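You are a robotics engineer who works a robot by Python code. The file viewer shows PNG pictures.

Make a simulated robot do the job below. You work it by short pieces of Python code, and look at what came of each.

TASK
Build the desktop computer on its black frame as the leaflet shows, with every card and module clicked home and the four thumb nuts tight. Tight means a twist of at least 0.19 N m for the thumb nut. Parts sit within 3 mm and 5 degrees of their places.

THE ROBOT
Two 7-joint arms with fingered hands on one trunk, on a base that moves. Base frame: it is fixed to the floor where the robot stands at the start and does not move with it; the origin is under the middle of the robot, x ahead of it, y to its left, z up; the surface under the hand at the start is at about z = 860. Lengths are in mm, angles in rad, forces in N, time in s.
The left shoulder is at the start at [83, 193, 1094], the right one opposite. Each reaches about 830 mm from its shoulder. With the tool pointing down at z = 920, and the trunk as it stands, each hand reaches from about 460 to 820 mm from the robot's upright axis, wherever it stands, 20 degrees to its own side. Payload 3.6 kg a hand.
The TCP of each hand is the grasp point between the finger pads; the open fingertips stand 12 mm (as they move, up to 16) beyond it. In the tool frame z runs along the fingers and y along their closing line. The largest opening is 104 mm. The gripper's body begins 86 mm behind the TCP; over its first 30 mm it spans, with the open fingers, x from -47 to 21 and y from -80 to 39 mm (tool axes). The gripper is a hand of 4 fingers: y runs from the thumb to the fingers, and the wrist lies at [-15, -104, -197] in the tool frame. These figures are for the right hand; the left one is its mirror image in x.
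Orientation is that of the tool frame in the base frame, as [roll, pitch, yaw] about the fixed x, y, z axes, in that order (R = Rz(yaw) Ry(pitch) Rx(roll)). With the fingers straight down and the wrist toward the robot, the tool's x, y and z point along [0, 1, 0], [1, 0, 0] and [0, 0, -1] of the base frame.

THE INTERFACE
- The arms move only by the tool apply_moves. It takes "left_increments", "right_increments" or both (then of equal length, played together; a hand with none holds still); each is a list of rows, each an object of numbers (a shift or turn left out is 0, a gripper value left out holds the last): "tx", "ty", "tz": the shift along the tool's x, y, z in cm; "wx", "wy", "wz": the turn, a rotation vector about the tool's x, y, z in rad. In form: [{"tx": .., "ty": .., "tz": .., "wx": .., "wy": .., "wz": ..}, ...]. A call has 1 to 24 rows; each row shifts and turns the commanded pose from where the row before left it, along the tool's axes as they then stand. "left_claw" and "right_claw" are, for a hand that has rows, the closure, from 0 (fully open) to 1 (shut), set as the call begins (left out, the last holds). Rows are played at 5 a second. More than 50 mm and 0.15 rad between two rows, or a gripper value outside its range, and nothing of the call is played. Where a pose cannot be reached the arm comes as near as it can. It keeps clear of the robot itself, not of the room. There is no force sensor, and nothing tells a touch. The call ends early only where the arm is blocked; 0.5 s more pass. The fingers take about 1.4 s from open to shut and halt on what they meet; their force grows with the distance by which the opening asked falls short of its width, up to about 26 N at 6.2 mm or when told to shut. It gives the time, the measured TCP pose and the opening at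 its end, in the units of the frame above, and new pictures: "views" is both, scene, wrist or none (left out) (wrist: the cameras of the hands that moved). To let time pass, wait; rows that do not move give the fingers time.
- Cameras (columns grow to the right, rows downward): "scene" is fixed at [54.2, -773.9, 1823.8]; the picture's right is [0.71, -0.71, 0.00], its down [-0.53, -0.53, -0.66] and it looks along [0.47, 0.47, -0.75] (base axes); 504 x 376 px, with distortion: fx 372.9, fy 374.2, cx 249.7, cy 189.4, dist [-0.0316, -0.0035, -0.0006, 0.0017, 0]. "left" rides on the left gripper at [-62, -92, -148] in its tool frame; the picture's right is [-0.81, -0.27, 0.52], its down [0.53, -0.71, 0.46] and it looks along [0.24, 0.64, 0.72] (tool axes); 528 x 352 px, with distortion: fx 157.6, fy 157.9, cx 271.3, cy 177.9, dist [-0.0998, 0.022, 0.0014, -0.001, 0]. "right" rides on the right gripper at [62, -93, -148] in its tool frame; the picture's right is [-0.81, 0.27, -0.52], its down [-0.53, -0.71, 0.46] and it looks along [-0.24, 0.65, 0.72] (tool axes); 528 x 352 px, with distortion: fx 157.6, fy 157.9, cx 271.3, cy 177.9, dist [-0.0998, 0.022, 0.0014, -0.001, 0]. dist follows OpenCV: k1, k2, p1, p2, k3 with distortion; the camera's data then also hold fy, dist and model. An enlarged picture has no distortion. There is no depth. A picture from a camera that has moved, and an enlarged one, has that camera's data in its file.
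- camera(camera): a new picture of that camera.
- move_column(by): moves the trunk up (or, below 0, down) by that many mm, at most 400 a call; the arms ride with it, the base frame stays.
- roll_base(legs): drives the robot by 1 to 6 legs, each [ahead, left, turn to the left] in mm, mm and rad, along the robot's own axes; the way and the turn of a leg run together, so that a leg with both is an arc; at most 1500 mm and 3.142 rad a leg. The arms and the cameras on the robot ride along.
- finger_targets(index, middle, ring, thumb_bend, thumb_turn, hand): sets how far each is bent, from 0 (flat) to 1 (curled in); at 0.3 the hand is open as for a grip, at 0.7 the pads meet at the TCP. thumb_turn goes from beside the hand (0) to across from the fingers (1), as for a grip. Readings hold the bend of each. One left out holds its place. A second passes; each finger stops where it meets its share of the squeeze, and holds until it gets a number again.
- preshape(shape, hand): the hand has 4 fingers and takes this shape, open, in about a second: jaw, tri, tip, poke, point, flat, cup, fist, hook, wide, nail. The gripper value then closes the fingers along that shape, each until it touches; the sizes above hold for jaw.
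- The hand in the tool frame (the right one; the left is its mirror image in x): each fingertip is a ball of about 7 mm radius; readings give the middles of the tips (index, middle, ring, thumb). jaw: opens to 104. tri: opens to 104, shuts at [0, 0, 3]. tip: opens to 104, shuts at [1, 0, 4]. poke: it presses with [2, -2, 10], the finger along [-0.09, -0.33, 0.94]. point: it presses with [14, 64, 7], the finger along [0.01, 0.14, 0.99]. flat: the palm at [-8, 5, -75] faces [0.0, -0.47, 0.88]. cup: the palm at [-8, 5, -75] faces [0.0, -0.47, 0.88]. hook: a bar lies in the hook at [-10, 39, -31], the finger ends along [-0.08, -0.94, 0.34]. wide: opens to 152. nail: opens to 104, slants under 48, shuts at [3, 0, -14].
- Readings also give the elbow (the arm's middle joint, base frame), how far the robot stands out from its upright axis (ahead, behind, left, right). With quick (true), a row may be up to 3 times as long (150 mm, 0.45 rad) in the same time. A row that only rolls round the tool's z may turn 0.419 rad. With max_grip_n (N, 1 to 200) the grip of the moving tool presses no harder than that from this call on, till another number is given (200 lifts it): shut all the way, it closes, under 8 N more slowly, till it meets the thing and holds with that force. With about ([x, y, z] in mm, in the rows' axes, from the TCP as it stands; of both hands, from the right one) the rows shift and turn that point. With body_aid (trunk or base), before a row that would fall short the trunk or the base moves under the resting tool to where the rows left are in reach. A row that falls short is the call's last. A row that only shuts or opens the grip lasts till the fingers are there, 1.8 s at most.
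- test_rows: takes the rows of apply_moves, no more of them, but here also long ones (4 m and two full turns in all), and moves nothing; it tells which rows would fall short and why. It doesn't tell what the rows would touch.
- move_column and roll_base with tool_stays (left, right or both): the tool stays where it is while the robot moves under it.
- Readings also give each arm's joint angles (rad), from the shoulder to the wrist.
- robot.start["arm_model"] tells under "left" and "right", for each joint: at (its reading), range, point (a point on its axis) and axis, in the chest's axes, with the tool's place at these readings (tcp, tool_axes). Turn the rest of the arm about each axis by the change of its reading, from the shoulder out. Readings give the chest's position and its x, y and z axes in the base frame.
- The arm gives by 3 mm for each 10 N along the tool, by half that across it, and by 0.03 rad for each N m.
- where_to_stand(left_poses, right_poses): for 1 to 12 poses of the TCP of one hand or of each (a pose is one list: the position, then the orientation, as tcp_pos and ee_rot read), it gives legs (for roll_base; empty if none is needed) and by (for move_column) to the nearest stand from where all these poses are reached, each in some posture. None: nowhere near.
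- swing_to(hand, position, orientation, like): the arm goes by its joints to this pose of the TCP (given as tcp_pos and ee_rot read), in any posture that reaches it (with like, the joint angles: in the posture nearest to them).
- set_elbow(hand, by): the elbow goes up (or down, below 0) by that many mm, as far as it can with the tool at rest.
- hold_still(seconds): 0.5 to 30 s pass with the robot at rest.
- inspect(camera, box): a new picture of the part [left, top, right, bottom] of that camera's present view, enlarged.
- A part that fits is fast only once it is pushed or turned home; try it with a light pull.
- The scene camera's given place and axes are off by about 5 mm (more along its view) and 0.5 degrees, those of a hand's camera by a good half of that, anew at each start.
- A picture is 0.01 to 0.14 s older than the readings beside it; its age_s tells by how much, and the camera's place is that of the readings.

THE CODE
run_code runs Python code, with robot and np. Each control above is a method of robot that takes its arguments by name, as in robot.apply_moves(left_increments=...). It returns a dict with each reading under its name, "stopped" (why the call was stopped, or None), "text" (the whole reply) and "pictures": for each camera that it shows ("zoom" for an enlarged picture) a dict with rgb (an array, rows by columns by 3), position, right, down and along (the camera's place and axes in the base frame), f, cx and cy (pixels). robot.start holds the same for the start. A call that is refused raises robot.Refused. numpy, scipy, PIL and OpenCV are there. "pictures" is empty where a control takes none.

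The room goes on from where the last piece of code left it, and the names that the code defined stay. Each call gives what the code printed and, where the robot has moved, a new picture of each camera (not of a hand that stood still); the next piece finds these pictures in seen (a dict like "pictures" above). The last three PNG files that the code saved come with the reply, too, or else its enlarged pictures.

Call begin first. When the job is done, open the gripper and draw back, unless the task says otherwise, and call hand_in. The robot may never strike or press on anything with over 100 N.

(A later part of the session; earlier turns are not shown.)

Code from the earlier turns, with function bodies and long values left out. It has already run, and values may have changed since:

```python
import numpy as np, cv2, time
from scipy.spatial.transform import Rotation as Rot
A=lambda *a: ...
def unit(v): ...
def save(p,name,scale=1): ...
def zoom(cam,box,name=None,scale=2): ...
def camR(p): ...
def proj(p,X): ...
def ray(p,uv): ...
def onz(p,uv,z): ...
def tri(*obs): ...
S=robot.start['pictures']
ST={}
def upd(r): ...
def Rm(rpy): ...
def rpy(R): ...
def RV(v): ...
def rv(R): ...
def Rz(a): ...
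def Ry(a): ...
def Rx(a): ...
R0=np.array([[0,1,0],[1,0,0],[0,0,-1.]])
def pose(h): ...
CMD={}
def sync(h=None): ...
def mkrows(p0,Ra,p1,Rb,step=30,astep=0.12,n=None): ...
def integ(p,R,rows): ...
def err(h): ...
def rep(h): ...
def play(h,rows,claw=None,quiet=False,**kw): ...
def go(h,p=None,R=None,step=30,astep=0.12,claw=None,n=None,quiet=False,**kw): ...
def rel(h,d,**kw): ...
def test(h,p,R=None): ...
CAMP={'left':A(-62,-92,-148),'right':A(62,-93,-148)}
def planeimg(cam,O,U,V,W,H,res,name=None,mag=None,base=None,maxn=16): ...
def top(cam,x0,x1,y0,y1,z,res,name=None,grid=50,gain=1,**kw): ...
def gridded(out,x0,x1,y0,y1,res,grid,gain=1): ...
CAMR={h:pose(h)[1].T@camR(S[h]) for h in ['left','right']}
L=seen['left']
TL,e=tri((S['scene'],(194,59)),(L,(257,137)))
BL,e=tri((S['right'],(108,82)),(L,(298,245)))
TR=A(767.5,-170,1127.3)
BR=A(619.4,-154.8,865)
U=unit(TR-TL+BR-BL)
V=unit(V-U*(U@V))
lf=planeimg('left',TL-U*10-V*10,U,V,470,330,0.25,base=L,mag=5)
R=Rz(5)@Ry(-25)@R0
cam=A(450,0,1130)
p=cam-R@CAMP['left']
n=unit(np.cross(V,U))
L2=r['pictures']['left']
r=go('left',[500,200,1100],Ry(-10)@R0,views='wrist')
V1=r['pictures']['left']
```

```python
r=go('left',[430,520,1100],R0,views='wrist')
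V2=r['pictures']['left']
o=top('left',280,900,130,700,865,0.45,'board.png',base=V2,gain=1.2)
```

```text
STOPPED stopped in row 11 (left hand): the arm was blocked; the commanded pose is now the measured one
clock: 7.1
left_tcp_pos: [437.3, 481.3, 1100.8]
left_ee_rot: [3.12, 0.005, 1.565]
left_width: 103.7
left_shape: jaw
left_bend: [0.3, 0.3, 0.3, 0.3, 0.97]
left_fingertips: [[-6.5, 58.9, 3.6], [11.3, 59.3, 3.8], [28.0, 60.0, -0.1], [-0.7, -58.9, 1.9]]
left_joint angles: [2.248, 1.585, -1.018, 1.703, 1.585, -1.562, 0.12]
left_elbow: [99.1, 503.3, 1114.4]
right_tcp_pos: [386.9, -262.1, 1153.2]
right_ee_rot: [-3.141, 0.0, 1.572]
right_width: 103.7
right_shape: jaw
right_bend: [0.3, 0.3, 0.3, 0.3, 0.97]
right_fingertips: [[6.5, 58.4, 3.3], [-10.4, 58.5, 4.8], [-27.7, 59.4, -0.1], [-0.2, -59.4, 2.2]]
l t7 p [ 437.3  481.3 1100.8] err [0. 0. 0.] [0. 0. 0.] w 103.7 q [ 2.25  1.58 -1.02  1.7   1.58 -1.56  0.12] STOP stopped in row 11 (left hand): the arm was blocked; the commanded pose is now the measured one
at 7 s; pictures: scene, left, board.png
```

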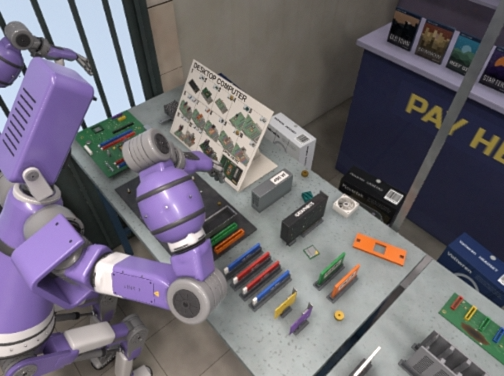

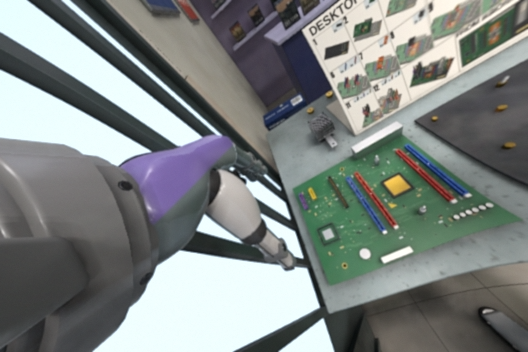

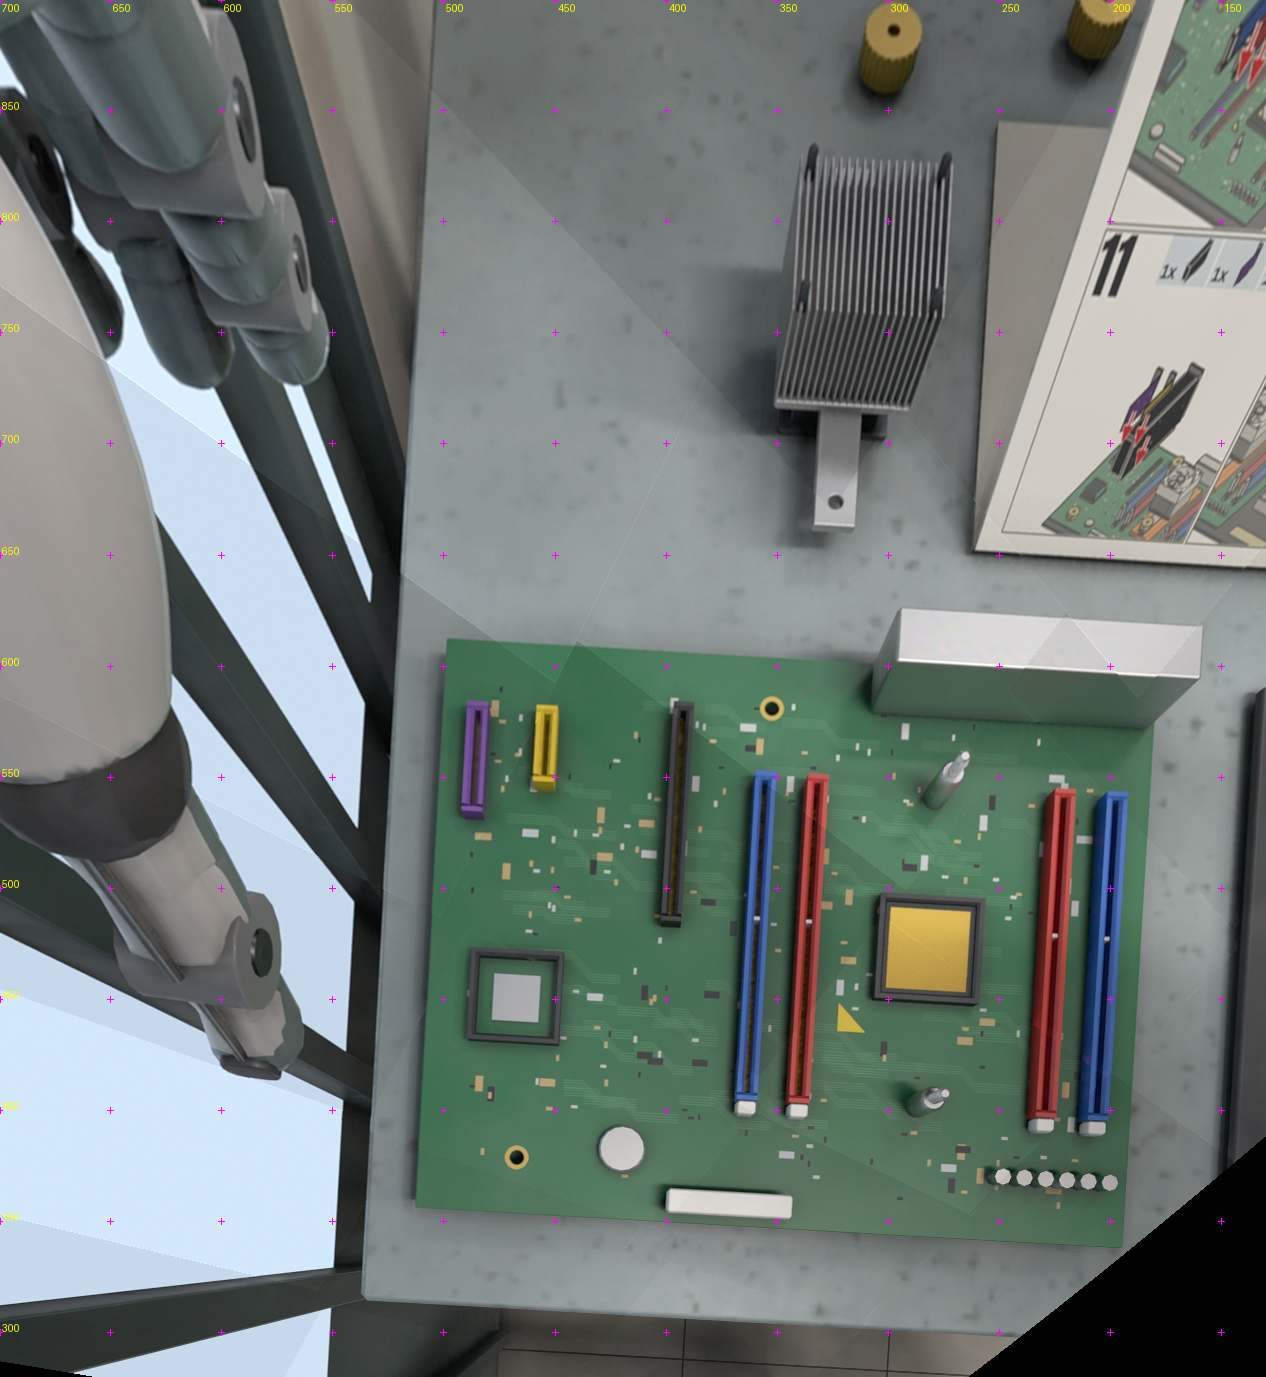

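```python
r=go('left',[450,330,1110],R0,views='wrist',step=20)
V3=r['pictures']['left']
print(r['text'])
zoom('scene',[0,0,190,150],'a.png')
```

```text
l t9 p [ 449.8  329.6 1108.4] err [-0.2 -0.4 -1.6] [ 0.1  0.1 -0.1] w 103.7 q [ 2.27  1.33 -0.94  2.01  1.52 -1.73  0.64] 
clock: 9.1
left_tcp_pos: [449.8, 329.6, 1108.4]
left_ee_rot: [-3.139, -0.001, 1.569]
left_width: 103.7
left_shape: jaw
left_bend: [0.3, 0.3, 0.3, 0.3, 0.97]
left_fingertips: [[-6.5, 58.9, 3.6], [11.3, 59.3, 3.8], [28.0, 60.0, -0.1], [-0.7, -58.9, 1.9]]
left_joint angles: [2.267, 1.332, -0.939, 2.014, 1.517, -1.731, 0.639]
left_elbow: [179.5, 489.2, 1123.5]
right_tcp_pos: [386.8, -260.2, 1153.9]
right_ee_rot: [-3.141, 0.0, 1.572]
right_width: 103.7
right_shape: jaw
right_bend: [0.3, 0.3, 0.3, 0.3, 0.97]
right_fingertips: [[6.5, 58.4, 3.3], [-10.4, 58.5, 4.8], [-27.7, 59.4, -0.1], [-0.2, -59.4, 2.2]]
right_joint angles: [2.372, 1.155, -0.763, 2.155, -1.478, 2.011, -2.19]
right_elbow: [219.0, -470.4, 1143.7]
left joints allow a turn about the tool's z of: [1.92, -0.873]
trunk travel left (down, up): [-325.0, 211.0]
robot x, y, heading: [-3.0, -1.2, -0.001]
stands out: [527.0, 279.0, 561.0, 546.0]
chest position: [66.6, 0.9, 1104.7]
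chest axes: [[0.8388, 0.0, -0.5445], [0.0, 1.0, 0.0], [0.5445, 0.0, 0.8388]]
at 9 s; pictures: scene, left, a.png
```

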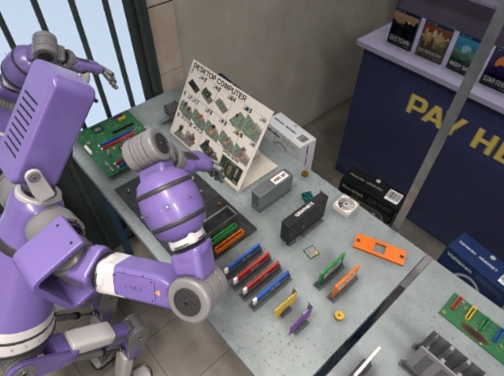

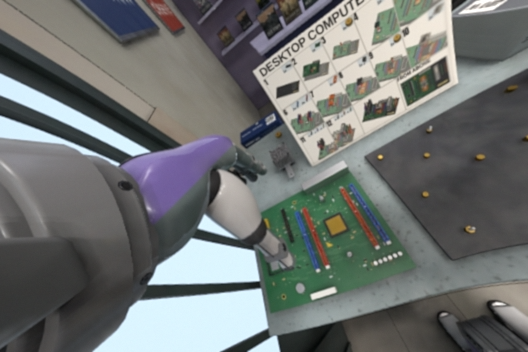

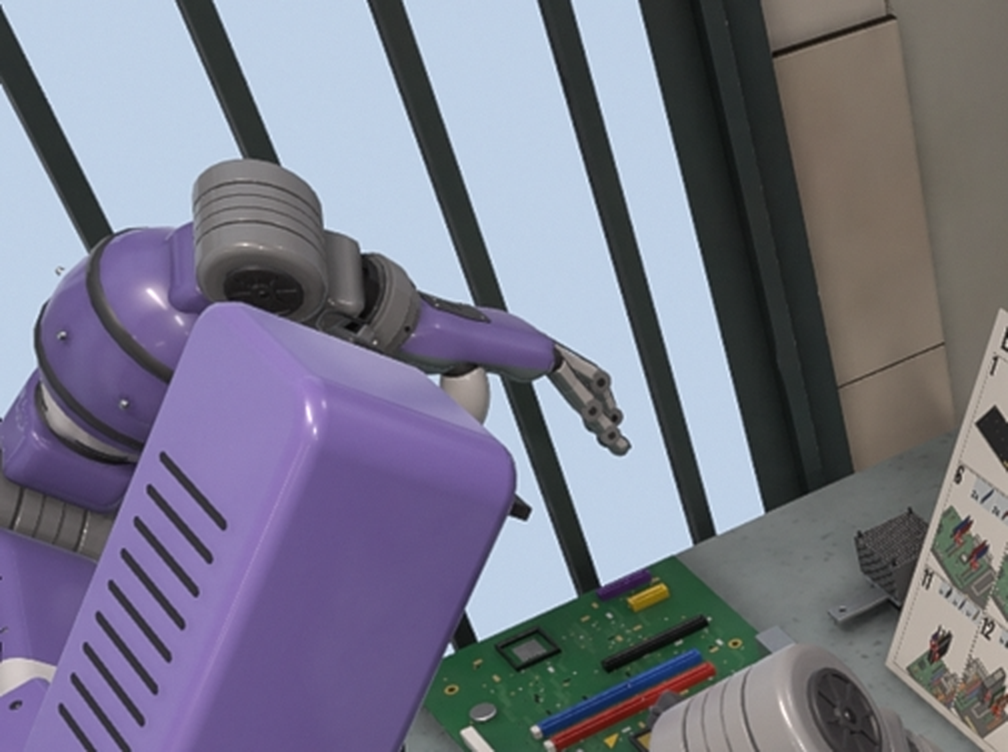

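```python
o=top('scene',200,1000,-1050,-200,865,0.6,'right_s.png',base=seen['scene'],mag=3.5,gain=1.1)
r=robot.camera(camera='right'); V4=r['pictures']['right']
o=top('right',250,700,-450,200,865,0.45,'right_r.png',base=V4,gain=1.3,mag=4)
```

```text
at 9 s; pictures: right_s.png, right_r.png
```

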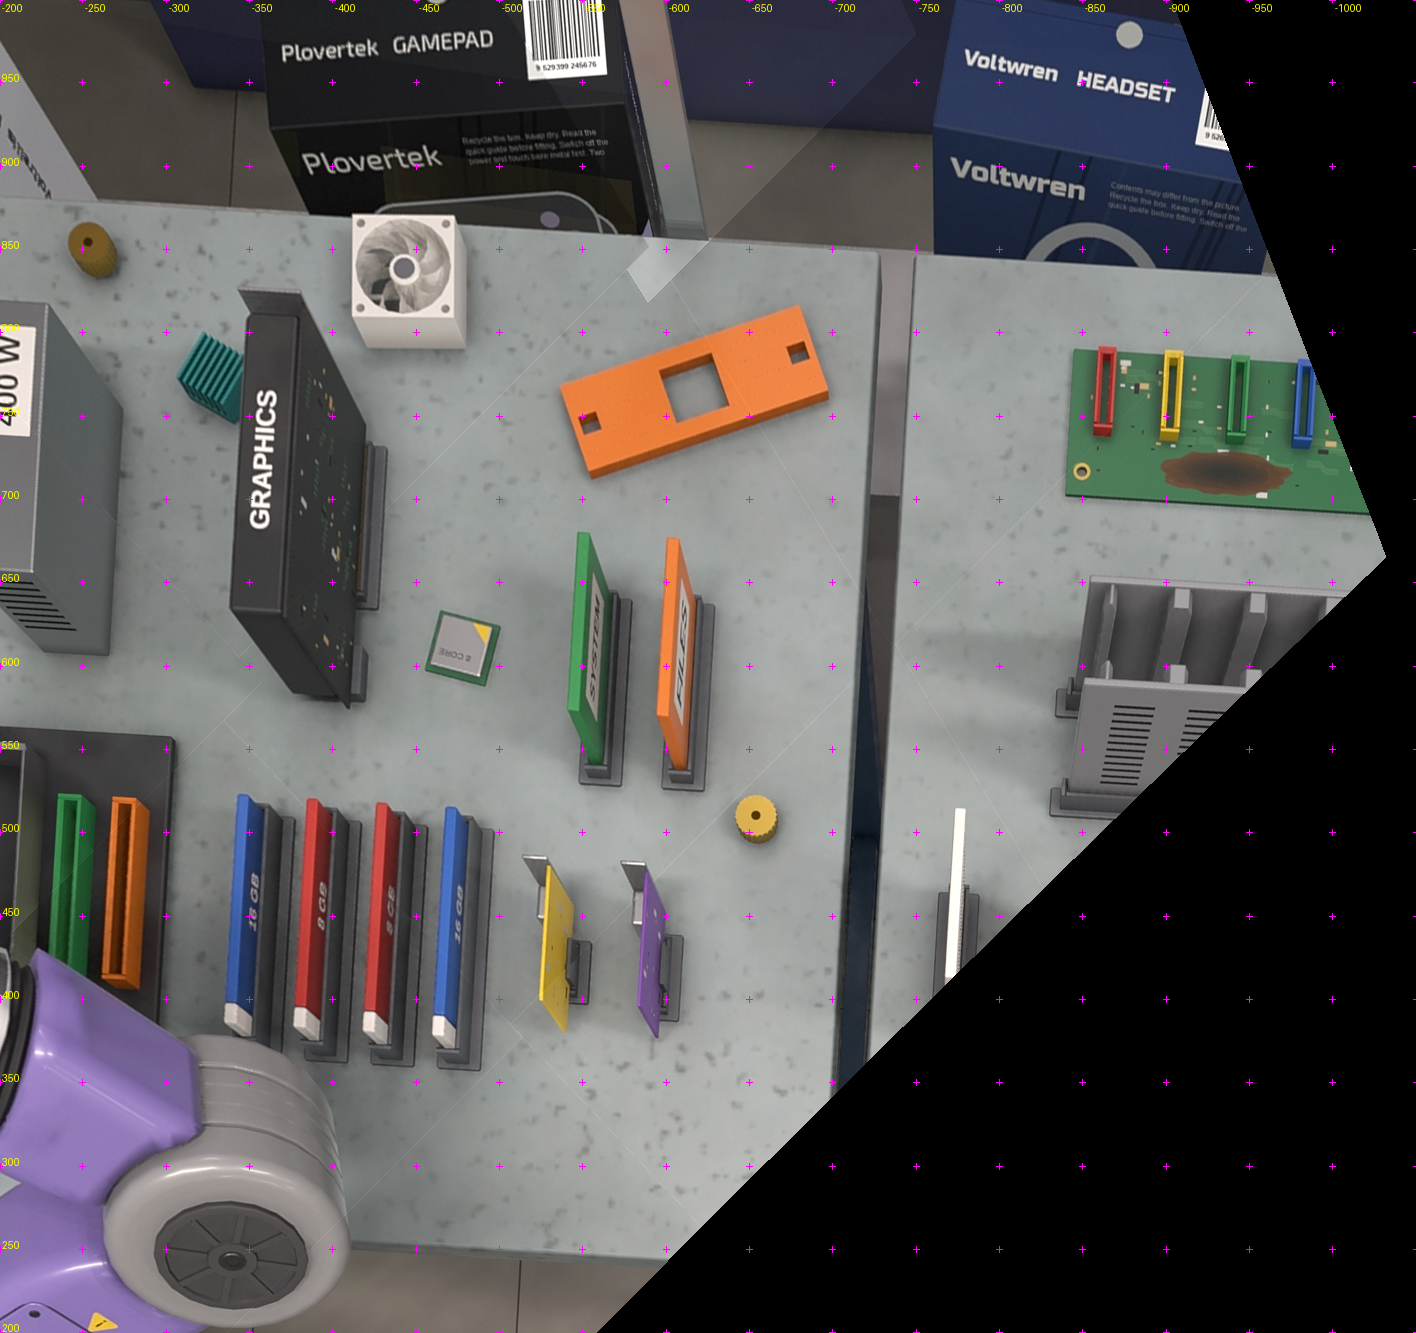

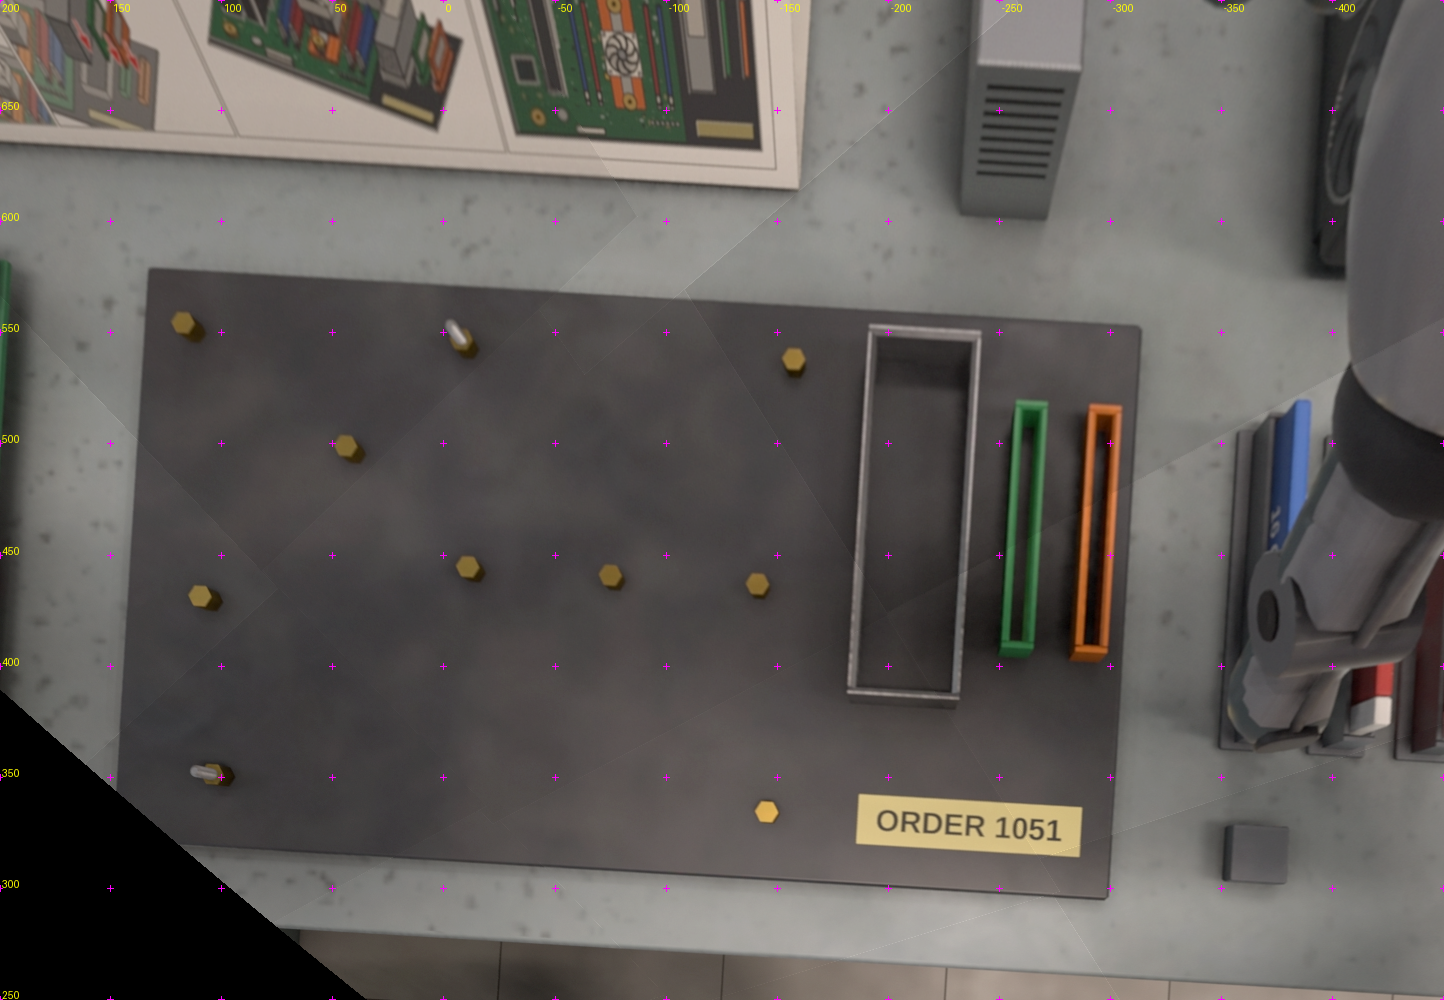

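```python
lib=r'''
import pickle
CAL={k:(np.zeros(3),np.zeros(3)) for k in ['left','right','scene']}   # offset in camera axes: shift, rotvec
def orth(R):
    u,s,vt=np.linalg.svd(R); return u@vt
class View:
    def __init__(s,cam,base=None):
        s.cam=cam
        if base is None:
            r=robot.camera(camera=cam); base=r['pictures'][cam]
        s.base=base; s.tiles=[]; s.p0=A(base['position']); s.R0=orth(camR(base)); s.st=dict(ST)
        s.cmd=dict(CMD); s.fix=None
    @property
    def P(s):
        if s.fix is not None: return s.fix
        t,w=CAL[s.cam]; return s.p0+s.R0@t, s.R0@RV(w)
    def nrm(s,X):
        p,R=s.P; c=(np.asarray(X,float)-p)@R
        return c[...,:2]/np.maximum(c[...,2:],1e-6)
    def ray(s,n):
        p,R=s.P; n=np.asarray(n,float); d=np.concatenate([n,np.ones_like(n[...,:1])],-1)@R.T
        return d/np.linalg.norm(d,axis=-1,keepdims=True)
    def bpx(s,n):
        b=s.base; x,y=n[...,0],n[...,1]; k1,k2,p1,p2,k3=b['dist']; r2=x*x+y*y; g=1+k1*r2+k2*r2*r2
        return np.stack([b['f']*(x*g+2*p1*x*y+p2*(r2+2*x*x))+b['cx'],b['fy']*(y*g+p1*(r2+2*y*y)+2*p2*x*y)+b['cy']],-1)
    def covered(s,n,mag):
        c=np.zeros(n.shape[:-1],bool)
        for z in s.tiles:
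            if z['mag']<mag*0.99: continue
            q=n*z['f']+A(z['cx'],z['cy']); h,w=z['rgb'].shape[:2]
            c|=(q[...,0]>=1)&(q[...,0]<=w-2)&(q[...,1]>=1)&(q[...,1]<=h-2)
        return c
    def cover(s,X,mag=6,maxn=30):
        n=s.nrm(np.asarray(X,float).reshape(-1,3)); n=n[np.hypot(n[:,0],n[:,1])<2.4]
        uv=s.bpx(n); H,W=s.base['rgb'].shape[:2]
        ok=(uv[:,0]>1)&(uv[:,0]<W-2)&(uv[:,1]>1)&(uv[:,1]<H-2); n=n[ok]; uv=uv[ok]
        if len(n)==0: return s
        bw,bh=W/mag,H/mag; lo=uv.min(0); hi=uv.max(0)
        nx,ny=max(1,int(np.ceil((hi[0]-lo[0])/bw/0.93))),max(1,int(np.ceil((hi[1]-lo[1])/bh/0.93)))
        cw,ch=(hi[0]-lo[0])/nx,(hi[1]-lo[1])/ny; k=0
        for j in range(ny):
            for i in range(nx):
                m=(uv[:,0]>=lo[0]+i*cw-.01)&(uv[:,0]<=lo[0]+(i+1)*cw+.01)&(uv[:,1]>=lo[1]+j*ch-.01)&(uv[:,1]<=lo[1]+(j+1)*ch+.01)&~s.covered(n,mag)
                if m.sum()==0 or k>=maxn: continue
                c=(uv[m].min(0)+uv[m].max(0))/2
                c=np.clip(c,[bw/2,bh/2],[W-bw/2,H-bh/2])
                z=dict(zoom(s.cam,[c[0]-bw/2,c[1]-bh/2,c[0]+bw/2,c[1]+bh/2])); z['mag']=mag; z['rgb']=np.ascontiguousarray(z['rgb']).astype(np.uint8)
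                s.tiles.append(z); k+=1
        return s
    def samplen(s,n,usebase=True):
        out=np.zeros(n.shape[:-1]+(3,),np.float32); best=np.full(n.shape[:-1],-1e9,np.float32); idx=np.full(n.shape[:-1],-2,np.int16)
        if usebase:
            q=s.bpx(n).astype(np.float32); H,W=s.base['rgb'].shape[:2]
            m=(q[...,0]>=0)&(q[...,0]<=W-1)&(q[...,1]>=0)&(q[...,1]<=H-1)&(np.hypot(n[...,0],n[...,1])<2.6)
            out[m]=cv2.remap(np.ascontiguousarray(s.base['rgb']).astype(np.uint8),q[...,0],q[...,1],cv2.INTER_CUBIC)[m]; idx[m]=-1
        for k,z in enumerate(s.tiles):
            q=(n*z['f']+A(z['cx'],z['cy'])).astype(np.float32); h,w=z['rgb'].shape[:2]
            e=np.minimum(np.minimum(q[...,0],w-1-q[...,0]),np.minimum(q[...,1],h-1-q[...,1]))
            sc=e+1000*z['mag']; m=(e>=0.5)&(sc>best)
            if not m.any(): continue
            im=cv2.remap(z['rgb'],q[...,0],q[...,1],cv2.INTER_CUBIC).astype(np.float32)
            mm=(e>=.5)&(idx>=0)
            if mm.sum()>200:
                g=np.median(out[mm].mean(-1)+1)/np.median(im[mm].mean(-1)+1); im*=np.clip(g,0.7,1.4)
            out[m]=im[m]; best[m]=sc[m]; idx[m]=k
        return np.clip(out,0,255),idx
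    def sample(s,X,**k): return s.samplen(s.nrm(X),**k)
    def onz(s,n,z):
        p,R=s.P; d=s.ray(n); return p+d*((z-p[2])/d[...,2])[...,None]
def pgrid(O,U,V,W,H,res):
    u,v=np.meshgrid((np.arange(int(round(W/res)))+.5)*res,(np.arange(int(round(H/res)))+.5)*res)
    return A(O)+u[...,None]*A(U)+v[...,None]*A(V)
def tgrid(x0,x1,y0,y1,z,res): return pgrid((x1,y1,z),(0,-1,0),(-1,0,0),y1-y0,x1-x0,res)
def triv(*obs):
    M=np.zeros((3,3)); b=np.zeros(3)
    for v,n in obs:
        d=v.ray(n); Pm=np.eye(3)-np.outer(d,d); M+=Pm; b+=Pm@v.P[0]
    X=np.linalg.solve(M,b)
    return X,np.round([np.linalg.norm(np.cross(v.ray(n),X-v.P[0])) for v,n in obs],2)
AM=robot.start['arm_model']
def chest(st=None):
    st=st or ST; return A(st['chest position']),orth(A(st['chest axes']).T)
def fk(h,q,ch=None):
    m=AM[h]; c,C=ch or chest(); R=np.eye(3); t=np.zeros(3); pts=[]; axs=[]
    for i in range(7):
        p=R@A(m['point'][i])+t; a=R@unit(m['axis'][i]); pts.append(p); axs.append(a)
        Q=RV(a*(q[i]-m['at'][i])); R=Q@R; t=Q@(t-p)+p
    return C@(R@A(m['tcp'])+t)+c, C@R@orth(A(m['tool_axes']).T), np.array(pts)@C.T+c, np.array(axs)@C.T
'''
open('lib3.py','w').write(lib); exec(lib)
for h in ['left','right']:
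    f=fk(h,ST[h+'_joint angles']); print(f[0],pose(h)[0],np.degrees(rv(f[1]@pose(h)[1].T)));print(f[2])
XB=tgrid(340,610,180,510,865,10); XLf=pgrid(TL+V*150,U,V,420,150,10); XF=tgrid(320,640,-170,180,865,10)
CV=[]
def calshot(h,regs,mag=3):
    v=View(h)
    for X in regs: v.cover(X,mag)
    p,R=pose(h); print('   tiles',len(v.tiles),'cam in tool',R.T@(v.p0-p),np.degrees(rv((R@CAMR[h]).T@v.R0)),'out',ST['stands out'])
    CV.append(v); return v
calshot('left',[XB,XLf]);
```

```text
[ 451.019  329.312 1107.69 ] [ 449.8  329.6 1108.4] [-0.104  0.089  0.019]
[[  83.375  125.5   1093.81 ]
 [  83.375  193.5   1093.81 ]
 [ 105.317  284.463 1096.413]
 [ 177.305  491.056 1122.557]
 [ 241.989  460.004 1187.318]
 [ 347.364  344.714 1305.339]
 [ 380.326  344.635 1261.295]]
[ 387.538 -259.528 1154.104] [ 386.8 -260.2 1153.9] [-0.048 -0.051 -0.027]
[[  83.375 -123.7   1093.81 ]
 [  83.375 -191.7   1093.81 ]
 [ 120.243 -277.345 1102.233]
 [ 219.493 -468.981 1146.666]
 [ 251.34  -418.762 1222.887]
 [ 283.051 -274.349 1351.235]
 [ 316.171 -274.458 1307.31 ]]
   tiles 6 cam in tool [ -62.918  -92.269 -147.224] [-0.004 -0.016 -0.019] out [527.0, 279.0, 561.0, 546.0]
at 9 s; pictures: 121_zoom.png, 122_zoom.png, 123_zoom.png
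```

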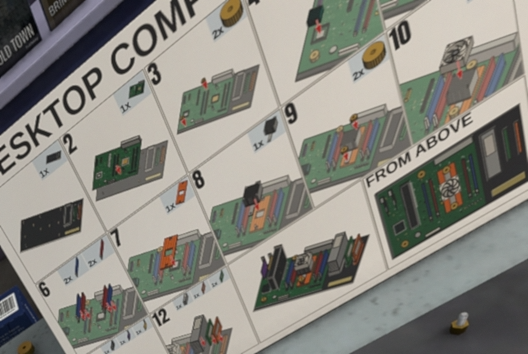

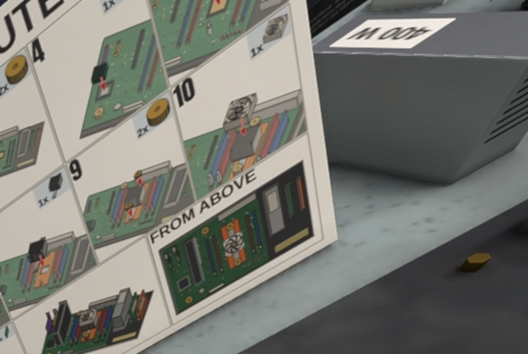

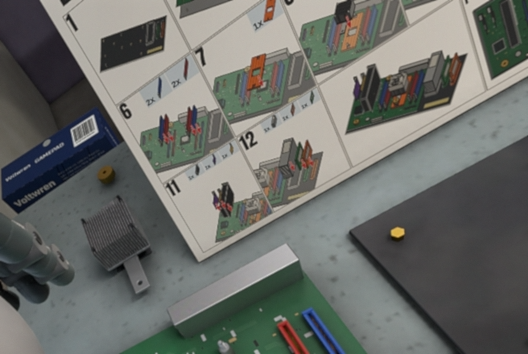

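```python
def blank(name='z.png'):
    save(np.zeros((8,8,3)),name)
for p,R in [([480,230,1050],Rz(25)@R0),([470,180,1080],Rz(45)@Ry(-15)@R0),([520,150,1080],Rz(10)@Rx(20)@R0),([540,100,1100],Rz(-20)@Ry(-20)@R0),([520,120,1040],Rz(-10)@Ry(-10)@Rx(-15)@R0)]:
    t=robot.test_rows(left_increments=mkrows(*CMD['left'],A(p),R,n=10))
    if not t.get('every row is in reach',False) and 'every row is in reach' not in t['text']:
        print('skip',p,t['text'][:300]); continue
    r=go('left',p,R)
    if r['stopped']: break
    calshot('left',[XB,XLf])
blank()
```

```text
l t10 p [ 480.1  230.3 1048.4] err [ 0.1  0.3 -1.6] [ 0.1 -0.2  0.4] w 103.7 q [ 2.31  1.01 -1.22  2.17  1.25 -1.92  1.44] 
   tiles 6 cam in tool [ -61.105  -92.193 -148.693] [ 0.032 -0.043  0.244] out [548.0, 279.0, 512.0, 546.0]
l t12 p [ 471.9  181.9 1078.8] err [ 1.9  1.9 -1.2] [ 0.  -0.2  0.4] w 103.7 q [ 2.81  0.68 -1.75  2.19  1.37 -2.02  2.08] 
   tiles 4 cam in tool [ -61.526  -93.759 -147.635] [0.007 0.052 0.113] out [527.0, 279.0, 432.0, 545.0]
l t13 p [ 520.7  151.9 1077.4] err [ 0.7  1.9 -2.6] [ 0.2  0.2 -0.1] w 103.7 q [ 2.76  0.6  -1.75  1.88  1.4  -1.77  1.21] 
   tiles 5 cam in tool [ -61.86   -92.618 -147.904] [-0.006  0.053  0.126] out [598.0, 279.0, 409.0, 545.0]
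l t15 p [ 540.4  101.1 1098.7] err [ 0.4  1.1 -1.3] [-0.1 -0.1  0.2] w 103.7 q [ 2.54  0.94 -1.5   2.12  1.19 -1.15  0.99] 
   tiles 3 cam in tool [ -62.01   -93.577 -147.766] [0.097 0.006 0.175] out [613.0, 279.0, 491.0, 546.0]
l t16 p [ 521.3  120.1 1038.4] err [ 1.3  0.1 -1.6] [-0.   0.1  0.2] w 103.7 q [ 2.43  1.06 -1.52  2.16  1.29 -1.08  1.12] 
   tiles 5 cam in tool [ -60.617  -94.025 -148.813] [ 0.122 -0.118  0.058] out [596.0, 279.0, 515.0, 546.0]
at 16 s; pictures: scene, left, z.png
```

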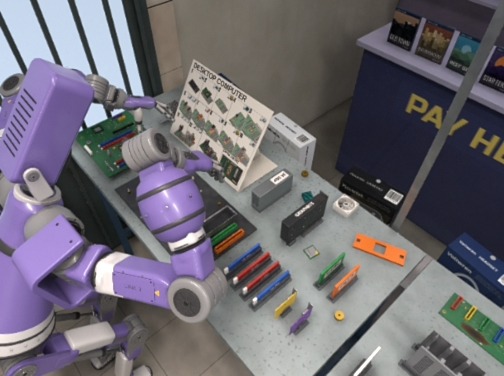

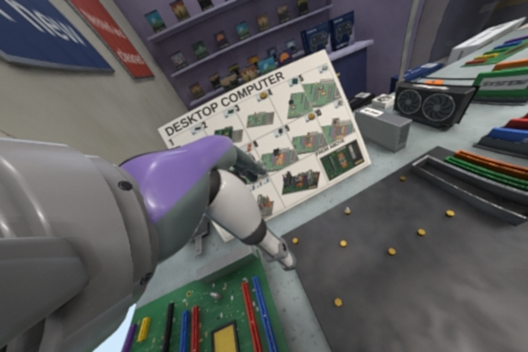

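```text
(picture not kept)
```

```python
go('left',[520,260,1100],Rz(10)@Ry(-10)@R0)
sync('right')
XLf2=pgrid(TL+V*30,U,V,420,270,10)
for p,R in [([480,-260,1100],Ry(-15)@R0),([480,-200,1050],Rz(-25)@R0),([480,-170,1060],Rz(-40)@Ry(-15)@R0),([520,-130,1080],Rz(-10)@Rx(-20)@R0),([540,-80,1100],Rz(20)@Ry(-20)@R0),([520,-120,1040],Rz(10)@Ry(-10)@Rx(15)@R0)]:
    t=robot.test_rows(right_increments=mkrows(*CMD['right'],A(p),R,n=10))
    if 'every row is in reach' not in t['text']:
        print('skip',p,t['text'][:300]); continue
    r=go('right',p,R)
    if r['stopped']: break
    calshot('right',[XLf2,XB])
go('right',[450,-350,1150],Rz(-30)@Ry(-15)@R0)
test('right',[200,-600,1200],Rz(-130)@Ry(-20)@R0)
blank()
```

```text
l t18 p [ 521.1  260.  1098.4] err [ 1.1 -0.  -1.6] [-0.2  0.3 -0. ] w 103.7 q [ 2.65  1.15 -1.53  2.07  1.28 -1.53  1.07] 
r t19 p [ 480.7 -261.  1100.2] err [ 0.7 -1.   0.2] [-0.1 -0.   0.1] w 103.7 q [ 2.18  1.28 -0.92  2.25 -1.87  1.56 -2.24] 
   tiles 5 cam in tool [  61.246  -93.127 -147.659] [ 0.078 -0.03  -0.002] out [591.0, 280.0, 531.0, 556.0]
r t20 p [ 480.7 -200.6 1048.6] err [ 0.7 -0.6 -1.4] [ 0.1 -0.1 -0. ] w 103.7 q [ 2.33  0.92 -1.22  2.16 -1.88  1.95 -1.63] 
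   tiles 4 cam in tool [  62.068  -92.251 -148.269] [ 0.061 -0.09  -0.173] out [590.0, 280.0, 531.0, 494.0]
r t22 p [ 479.1 -170.1 1060. ] err [-0.9 -0.1  0. ] [ 0.  -0.2  0. ] w 103.7 q [ 2.68  0.7  -1.66  2.22 -1.89  2.02 -1.11] 
   tiles 4 cam in tool [  61.614  -91.992 -148.163] [-0.007 -0.067 -0.218] out [591.0, 279.0, 531.0, 433.0]
r t23 p [ 520.7 -129.1 1080.9] err [0.7 0.9 0.9] [-0.2  0.   0.1] w 103.7 q [ 2.69  0.54 -1.66  1.84 -1.77  1.83 -1.91] 
   tiles 4 cam in tool [  60.794  -92.021 -148.075] [ 0.093 -0.099 -0.21 ] out [598.0, 279.0, 531.0, 388.0]
r t25 p [ 541.3  -81.3 1101.4] err [ 1.3 -1.3  1.4] [ 0.2 -0.3  0.1] w 103.7 q [ 2.53  0.88 -1.47  2.11 -1.97  1.18 -2.12] 
   tiles 6 cam in tool [  61.285  -93.699 -148.298] [ 0.068 -0.072 -0.137] out [613.0, 279.0, 531.0, 479.0]
r t26 p [ 522.7 -121.7 1039. ] err [ 2.7 -1.7 -1. ] [-0.  -0.2 -0.1] w 103.7 q [ 2.42  1.06 -1.5   2.16 -1.85  1.09 -2.03] 
   tiles 6 cam in tool [  60.704  -93.911 -149.071] [-0.005 -0.081 -0.178] out [597.0, 279.0, 531.0, 516.0]
r t28 p [ 451.2 -351.2 1149.8] err [ 1.2 -1.2 -0.2] [ 0.3  0.2 -0. ] w 103.7 q [ 2.7   1.31 -1.34  2.17 -1.92  1.88 -1.98] 
right hand would fall short: row 2, 3, 4, 5, 6, 7, 8, 9, 10, 11, 12 (row 2: joint 1, 6 at its end (1 is at the shoulder); short by 17.0 mm and 0.087 rad; another posture of the arm reaches the last pose; with body_aid the robot looks for a place from which the rows are in reach)
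right fingertips at the last pose, as now bent (base frame): [[169.0, -646.0, 1216.0], [155.0, -637.0, 1216.0], [143.0, -625.0, 1219.0], [235.0, -558.0, 1177.0]]
at 28 s; pictures: scene, right, left, z.png
```

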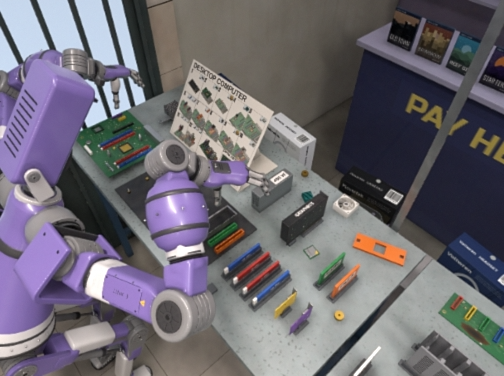

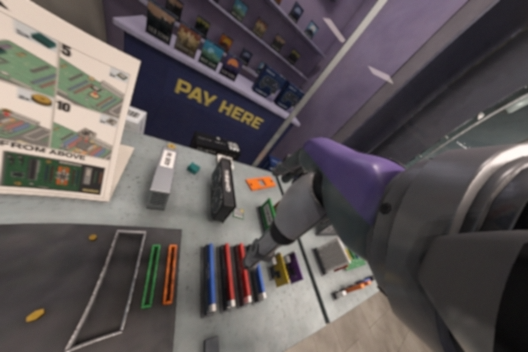

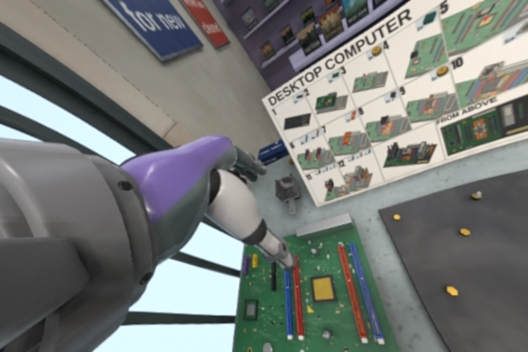

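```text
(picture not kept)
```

```python
lib=r'''
from scipy.optimize import least_squares
from scipy import ndimage as ndi
import scipy.sparse as sps
def prep(im,idx,s1=0.8,s2=6):
    g=np.log(im.mean(-1)+15).astype(np.float32); m=(idx>=0).astype(np.float32)
    lo=cv2.GaussianBlur(g*m,(0,0),s2)/(cv2.GaussianBlur(m,(0,0),s2)+1e-4)
    return cv2.GaussianBlur((g-lo)*m,(0,0),s1), idx>=0
def ncc(a,b,mb,pts,hw=14,sr=16,thr=0.75,sh=(0,0)):
    out={}
    H,W=a.shape
    for k,(x,y) in enumerate(pts):
        x,y=int(x),int(y); X,Y=x+int(sh[0]),y+int(sh[1])
        if min(x,y)<hw or x+hw>=W or y+hw>=H: continue
        x0,y0=max(0,X-hw-sr),max(0,Y-hw-sr); Sx=b[y0:Y+hw+sr+1,x0:X+hw+sr+1]
        if min(Sx.shape)<2*hw+5: continue
        c=cv2.matchTemplate(Sx,a[y-hw:y+hw+1,x-hw:x+hw+1],cv2.TM_CCOEFF_NORMED)
        j,i=np.unravel_index(np.argmax(c),c.shape)
        if c[j,i]<thr or i==0 or j==0 or i==c.shape[1]-1 or j==c.shape[0]-1: continue
        if not mb[y0+j:y0+j+2*hw+1,x0+i:x0+i+2*hw+1].all(): continue
        gx=(c[j,i+1]-c[j,i-1])/2; gy=(c[j+1,i]-c[j-1,i])/2
        Hs=np.array([[c[j,i+1]-2*c[j,i]+c[j,i-1],(c[j+1,i+1]-c[j+1,i-1]-c[j-1,i+1]+c[j-1,i-1])/4],[0,c[j+1,i]-2*c[j,i]+c[j-1,i]]]); Hs[1,0]=Hs[0,1]
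        ev=np.linalg.eigvalsh(Hs)
        if ev[1]>-0.002: continue
        d=-np.linalg.solve(Hs,[gx,gy])
        if np.abs(d).max()>1: continue
        out[k]=(x0+i+hw+d[0],y0+j+hw+d[1],c[j,i])
    return out
def gX(G,x,y): return G[0,0]+(G[0,1]-G[0,0])*x+(G[1,0]-G[0,0])*y
def tracks(views,G,refs,nf=150,hw=14,sr=16,thr=0.75,mask=None,md=14):
    ims=[prep(*v.sample(G,usebase=False)) for v in views]; T=[]
    for r in refs:
        a,ma=ims[r]; m=ndi.binary_erosion(ma,iterations=hw+2)
        if mask is not None: m&=mask
        pts=cv2.goodFeaturesToTrack(a,nf,0.02,md,mask=m.astype(np.uint8),blockSize=9)
        if pts is None: continue
        pts=pts[:,0].astype(int); tr=[{r:views[r].nrm(gX(G,x,y))} for x,y in pts]
        for i,v in enumerate(views):
            if i==r: continue
            for k,(x,y,c) in ncc(a,*ims[i],pts,hw,sr,thr).items(): tr[k][i]=v.nrm(gX(G,x,y))
        T+=[t for t in tr if len(t)>=2]
    return T
def BA(views,T,cams=('left','right'),sp=0.5,sr=0.0015,sn=0.0006,apply=True,iters=12,minv=2,hold=()):
    T=[t for t in T if len(t)>=minv]
    nv=len(views); nc=len(cams); X=np.array([triv(*[(views[i],n) for i,n in t.items()])[0] for t in T])
    pi=np.array([k for k,t in enumerate(T) for i in t]); vi=np.array([i for t in T for i in t]); ob=np.array([n for t in T for n in t.values()])
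    ci=np.array([cams.index(v.cam) if v.cam in cams else -1 for v in views])
    cal=np.array([np.r_[CAL[c][0],CAL[c][1]] for c in cams]).reshape(nc,6); dv=np.zeros((nv,6))
    p0=np.array([v.p0 for v in views]); R0_=np.array([v.R0 for v in views])
    fx=np.array([np.r_[CAL[v.cam][0],CAL[v.cam][1]] for v in views])
    def poses(cal,dv):
        c=np.array([cal[k] if k>=0 else fx[i] for i,k in enumerate(ci)])
        P=p0+np.einsum('vij,vj->vi',R0_,c[:,:3])+dv[:,:3]
        R=Rot.from_rotvec(dv[:,3:]).as_matrix()@R0_@Rot.from_rotvec(c[:,3:]).as_matrix()
        for i in hold: P[i],R[i]=views[i].P
        return P,R
    def res(cal,dv,X):
        P,R=poses(cal,dv); c=np.einsum('oji,oj->oi',R[vi],X[pi]-P[vi]); return (c[:,:2]/c[:,2:]-ob)/sn/np.sqrt(1+(ob**2).sum(1))[:,None]
    no=len(pi); npar=6*nc+6*nv+3*len(X)
    pw=np.r_[np.tile([1/3]*3+[1/0.008]*3,nc),np.concatenate([[1/(sp if v.cam!='scene' else 0.01)]*3+[1/(sr if v.cam!='scene' else 1e-5)]*3 for v in views]),np.full(3*len(X),1e-3)]
    from scipy.sparse.linalg import spsolve
    for it in range(iters):
        r=res(cal,dv,X); e=np.linalg.norm(r,axis=1); sc=max(1.5,30/(1+it*it)); w=1/np.sqrt(1+(e/sc)**2)
        if it>5: w=w*(e<6)
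        rows=[];cols=[];vals=[]
        for k in range(6):
            h=1e-3 if k<3 else 1e-6
            for which in (0,1):
                if which==0 and nc==0: continue
                c2=cal.copy(); d2=dv.copy(); (c2 if which==0 else d2)[:,k]+=h
                J=(res(c2,d2,X)-r)/h*w[:,None]; col=6*np.maximum(ci[vi],0)+k if which==0 else 6*nc+6*vi+k
                for a in (0,1): rows.append(2*np.arange(no)+a); cols.append(col); vals.append(J[:,a])
        for k in range(3):
            X2=X.copy(); X2[:,k]+=1e-3; J=(res(cal,dv,X2)-r)/1e-3*w[:,None]
            for a in (0,1): rows.append(2*np.arange(no)+a); cols.append(6*nc+6*nv+3*pi+k); vals.append(J[:,a])
        J=sps.csr_matrix((np.concatenate(vals),(np.concatenate(rows),np.concatenate(cols))),shape=(2*no,npar))
        x=np.r_[cal.ravel(),dv.ravel(),np.zeros(3*len(X))]
        d=spsolve((J.T@J+sps.diags(pw**2)).tocsc(),-(J.T@(r*w[:,None]).ravel()+pw**2*x))
        cal=cal+d[:6*nc].reshape(nc,6); dv=dv+d[6*nc:6*nc+6*nv].reshape(nv,6); X=X+d[6*nc+6*nv:].reshape(-1,3)
    e=np.linalg.norm(res(cal,dv,X),axis=1); print('obs',no,'median err',np.median(e)*sn,'inl',(e<4).mean())
    P,R=poses(cal,dv)
    for k,c in enumerate(cams):
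        print(c,cal[k,:3],np.degrees(cal[k,3:]))
        if apply: CAL[c]=(cal[k,:3].copy(),cal[k,3:].copy())
    for i,v in enumerate(views):
        print(i,v.cam,(vi==i).sum(),np.round(np.median(e[vi==i]),2) if (vi==i).any() else '-',dv[i,:3].round(2),np.degrees(dv[i,3:]).round(3))
        if apply: v.fix=(P[i],R[i])
    good=np.array([(e[pi==k]<3).all() for k in range(len(X))])
    return X,good,T
'''
open('lib4.py','w').write(lib); exec(lib)
GL=pgrid(TL+V*10,U,V,420,290,0.7); GB=tgrid(340,610,180,510,865,0.6)
T=tracks(CV,GL,[1,4,7,10],sr=22)+tracks(CV,GB,[0,1,3],sr=22)
print(len(T))
X,good,T2=BA(CV,T,minv=3)
```

```text
879
obs 6301 median err 0.00014979727416981306 inl 0.9892080622123472
left [3.353 1.228 2.045] [-0.109  0.319  0.177]
right [ 0.473 -0.041 -0.905] [ 0.056 -0.028  0.14 ]
0 left 654 0.21 [-0.04  0.34  0.31] [ 0.    -0.001 -0.032]
1 left 612 0.25 [-0.36 -0.66 -0.97] [-0.028 -0.078  0.002]
2 left 457 0.27 [-0.33 -0.21  0.61] [ 0.119 -0.001 -0.028]
3 left 636 0.26 [ 0.25 -0.26 -0.2 ] [-0.012  0.001  0.095]
4 left 491 0.25 [0.83 0.42 0.22] [0.056 0.057 0.022]
5 left 540 0.2 [-0.08 -0.34  0.04] [-0.03   0.044 -0.045]
6 right 549 0.21 [ 0.17 -0.47  0.46] [0.006 0.02  0.003]
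7 right 388 0.19 [-0.56 -0.3   0.49] [ 0.022 -0.034  0.042]
8 right 313 0.28 [-0.55  0.18  0.39] [ 0.032 -0.106 -0.028]
9 right 437 0.24 [-0.15  0.65 -0.79] [-0.069  0.079 -0.018]
10 right 601 0.31 [ 0.36  0.24 -0.34] [-0.074  0.028 -0.024]
11 right 623 0.32 [ 0.47  0.41 -0.22] [ 0.039 -0.052 -0.01 ]
at 28 s; pictures: none, as the robot has not moved
```

```python
HE={}
for h in ['left','right']:
    E={k:[] for k in ['tcp','fk','cmd','cam']}
    for v in CV:
        if v.cam!=h: continue
        P,R=v.P
        srcs={'tcp':(A(v.st[h+'_tcp_pos']),Rm(v.st[h+'_ee_rot'])),'fk':fk(h,v.st[h+'_joint angles'],chest(v.st))[:2],'cmd':v.cmd[h],'cam':(v.p0,v.R0)}
        for k,(p,Rt) in srcs.items():
            if k=='cam': Rt=Rt@CAMR[h].T; p=p-Rt@CAMP[h]
            E[k].append((p,Rt,P,R))
    for k in E:
        Rc=Rot.from_matrix([Rt.T@R for p,Rt,P,R in E[k]]).mean().as_matrix()
        tc=np.mean([(R@Rc.T).T@(P-p) for p,Rt,P,R in E[k]],0)
        ep=np.array([P-R@Rc.T@tc-p for p,Rt,P,R in E[k]]); er=np.array([np.degrees(rv(R@Rc.T@Rt.T)) for p,Rt,P,R in E[k]])
        print(h,k,'tc',tc,'sd',ep.std(0),er.std(0))
        if k=='tcp': HE[h]=(tc,Rc)
Xg=X[good]
def fitplane(Y,it=5,th=0.5):
    m=np.ones(len(Y),bool)
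    for i in range(it):
        c=Y[m].mean(0); n=np.linalg.svd(Y[m]-c)[2][2]; d=(Y-c)@n; m=np.abs(d)<max(th,2*np.median(np.abs(d)))
    return c,n*np.sign(n[2]),d[m].std(),m.sum()
b=Xg[(Xg[:,0]<615)&(Xg[:,1]>180)]; print('board',fitplane(b)); print(np.histogram(b[:,2],bins=np.arange(850,885,1.0)))
l=Xg[Xg[:,0]>620]; print('leaf',fitplane(l))
```

```text
left tcp tc [ -63.244  -93.552 -144.212] sd [0.553 0.629 0.386] [0.062 0.043 0.071]
left fk tc [ -63.399  -93.621 -144.18 ] sd [0.874 0.472 0.521] [0.046 0.047 0.063]
left cmd tc [ -63.286  -92.792 -142.258] sd [0.457 1.054 0.742] [0.087 0.198 0.147]
left cam tc [ -63.577  -92.479 -144.215] sd [0.33  0.443 0.554] [0.054 0.043 0.047]
right tcp tc [  61.143  -93.26  -149.179] sd [0.415 0.286 0.505] [0.058 0.05  0.053]
right fk tc [  60.594  -92.889 -149.532] sd [0.151 0.494 0.728] [0.046 0.072 0.04 ]
right cmd tc [  60.172  -92.789 -149.029] sd [0.62  1.182 0.489] [0.139 0.112 0.072]
right cam tc [  61.85   -93.416 -148.914] sd [0.39  0.343 0.468] [0.046 0.06  0.024]
board (array([473.92 , 326.806, 878.17 ]), array([-0.001, -0.001,  1.   ]), np.float64(0.15062609208179797), np.int64(125))
(array([  0,   0,   0,   0,   0,   0,   0,   0,   0,   0,   0,   0,   0,   0,   0,   0,   0,   0,   0,   0,   0,   0,   0,   0,   0,   1,   1,  23, 110,   7,
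         5,   6,   3,   3]), array([850., 851., 852., 853., 854., 855., 856., 857., 858., 859., 860., 861., 862., 863., 864., 865., 866., 867., 868., 869., 870., 871., 872., 873., 874.,
       875., 876., 877., 878., 879., 880., 881., 882., 883., 884.]))
leaf (array([693.885,  32.367, 973.14 ]), array([-0.864,  0.053,  0.5  ]), np.float64(0.14879001646516113), np.int64(549))
at 28 s; pictures: none, as the robot has not moved
```

```python
lib=r'''
CAMP={'left':A(-61.6,-92.8,-148.2),'right':A(61.6,-92.8,-148.2)}
def toolest(h,st,base=None):
    ps=[A(st[h+'_tcp_pos'])]; Rs=[Rm(st[h+'_ee_rot'])]
    f=fk(h,st[h+'_joint angles'],chest(st)); ps.append(f[0]-f[1]@FKB[h]); Rs.append(f[1])
    if base is not None:
        Rt=orth(camR(base))@CAMR[h].T; ps.append(A(base['position'])-Rt@CAMP[h]); Rs.append(Rt)
    return np.mean(ps,0),Rot.from_matrix(Rs).mean().as_matrix()
def reprior(v):
    if v.cam=='scene': return v
    p,R=toolest(v.cam,v.st,v.base); v.p0=p+R@CAMP[v.cam]; v.R0=R@CAMR[v.cam]; return v
def vtool(v):
    """tool pose implied by the view's camera pose"""
    P,R=v.P; t,w=CAL[v.cam]; Rc=R@RV(w).T; Rt=Rc@CAMR[v.cam].T
    return P-Rc@t-Rt@CAMP[v.cam],Rt
def shot(cam,regs=(),mag=4,maxn=30):
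    v=reprior(View(cam))
    for X in regs: v.cover(X,mag,maxn)
    return v
def look(v,X,fov=100,res=None,name=None,mag=None,up=(0,0,1),size=(900,700),pts=None,lines=None,gain=1,cover=True):
    """upright virtual picture centred on point X, fov = width in mm at X"""
    P,R=v.P; X=A(X); z=unit(X-P); d=np.linalg.norm(X-P); x=np.cross(z,A(up))
    if np.linalg.norm(x)<0.15: x=np.cross(z,A(1,0,0))
    x=unit(x); y=np.cross(z,x); res=fov/size[0]
    G=pgrid(X-x*res*size[0]/2-y*res*size[1]/2,x,y,res*size[0],res*size[1],res)
    if cover:
        if mag is None:
            n=v.bpx(v.nrm(np.array([X,X+x*res,X+y*res]))); s=max(np.linalg.norm(n[1]-n[0]),np.linalg.norm(n[2]-n[0])); mag=float(np.clip(1/s,1.5,6))
        v.cover(G[::20,::20],mag)
    im=v.sample(G)[0]
    if gain!=1: im=255*(im/255)**(1/gain)
    L=Look(v,G,im.astype(np.uint8),X,x,y,z,d,res,size)
    if name: L.save(name,pts,lines)
    return L
class Look:
    def __init__(s,v,G,im,X,x,y,z,d,res,size):
        s.v=v; s.im=im; s.res=res; s.size=size; P,R=v.P
        s.Rl=R.T@np.stack([x,y,z],1); s.f=d/res
    def n(s,u,w):
        d=s.Rl@A((u+.5-s.size[0]/2)/s.f,(w+.5-s.size[1]/2)/s.f,1); return d[:2]/d[2]
    def o(s,u,w): return (s.v,s.n(u,w))
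    def onz(s,u,w,z): return s.v.onz(s.n(u,w),z)
    def px(s,X):
        P,R=s.v.P; c=(np.asarray(X,float)-P)@R@s.Rl
        return c[...,:2]/c[...,2:]*s.f+A(s.size)/2-.5
    def draw(s,pts=None,lines=None):
        im=s.im.copy()
        for i,l in enumerate(lines or []):
            c=(255,0,255)
            if isinstance(l,tuple): l,c=l
            cv2.polylines(im,[np.round(s.px(np.asarray(l))*16).astype(np.int32)],False,c,1,cv2.LINE_AA,4)
        for p in (pts if pts is not None else []):
            q=s.px(p); a,b=int(round(q[0])),int(round(q[1])); cv2.drawMarker(im,(a,b),(255,0,255),cv2.MARKER_CROSS,9,1)
        return im
    def save(s,name,pts=None,lines=None): save(s.draw(pts,lines),name)
'''
open('lib5.py','w').write(lib); exec(lib)
FKB={'left':A(0.1,0.05,0),'right':A(0.5,-0.35,0.3)}
for v in CV: reprior(v); v.fix=None
X,good,T2=BA(CV,T,minv=3,sp=0.32,sr=0.0008)
Xg=X[good]; print('board',fitplane(Xg[(Xg[:,0]<615)&(Xg[:,1]>180)]))
Lk=look(CV[11],(450,300,875),420,name='a.png',cover=False)
Lk=look(CV[1],(450,300,875),420,name='b.png',cover=False)
vs=shot('scene'); look(vs,(450,300,875),400,name='c.png')
```

```text
obs 6301 median err 0.0001482111930511408 inl 0.9885732423424853
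left [2.446 0.629 1.491] [-0.057  0.382  0.292]
right [ 1.436 -0.797 -1.819] [0.014 0.001 0.074]
0 left 654 0.2 [ 0.05 -0.03  0.08] [-0.011 -0.026  0.026]
1 left 612 0.25 [ 0.09 -0.24 -0.36] [ 0.015 -0.034 -0.041]
2 left 457 0.27 [-0.39 -0.06 -0.06] [ 0.053  0.038 -0.002]
3 left 636 0.26 [ 0.49 -0.02 -0.2 ] [-0.021 -0.003  0.075]
4 left 491 0.25 [0.41 0.1  0.22] [ 0.041  0.017 -0.016]
5 left 540 0.2 [-0.62  0.14  0.17] [-0.046  0.025 -0.028]
6 right 549 0.21 [-0.1  -0.22 -0.05] [ 0.033 -0.013 -0.017]
7 right 388 0.18 [-0.19  0.01  0.21] [ 0.038 -0.02   0.029]
8 right 313 0.27 [0.05 0.01 0.35] [-0.015 -0.055 -0.002]
9 right 437 0.23 [-0.06  0.06 -0.22] [-0.027  0.036  0.012]
10 right 601 0.31 [ 0.31  0.03 -0.11] [-0.061  0.017 -0.033]
11 right 623 0.32 [-0.05  0.21 -0.04] [-0.001  0.006 -0.004]
board (array([473.925, 326.946, 878.865]), array([-0.   , -0.001,  1.   ]), np.float64(0.15584088519053788), np.int64(126))
at 28 s; pictures: a.png, b.png, c.png
```

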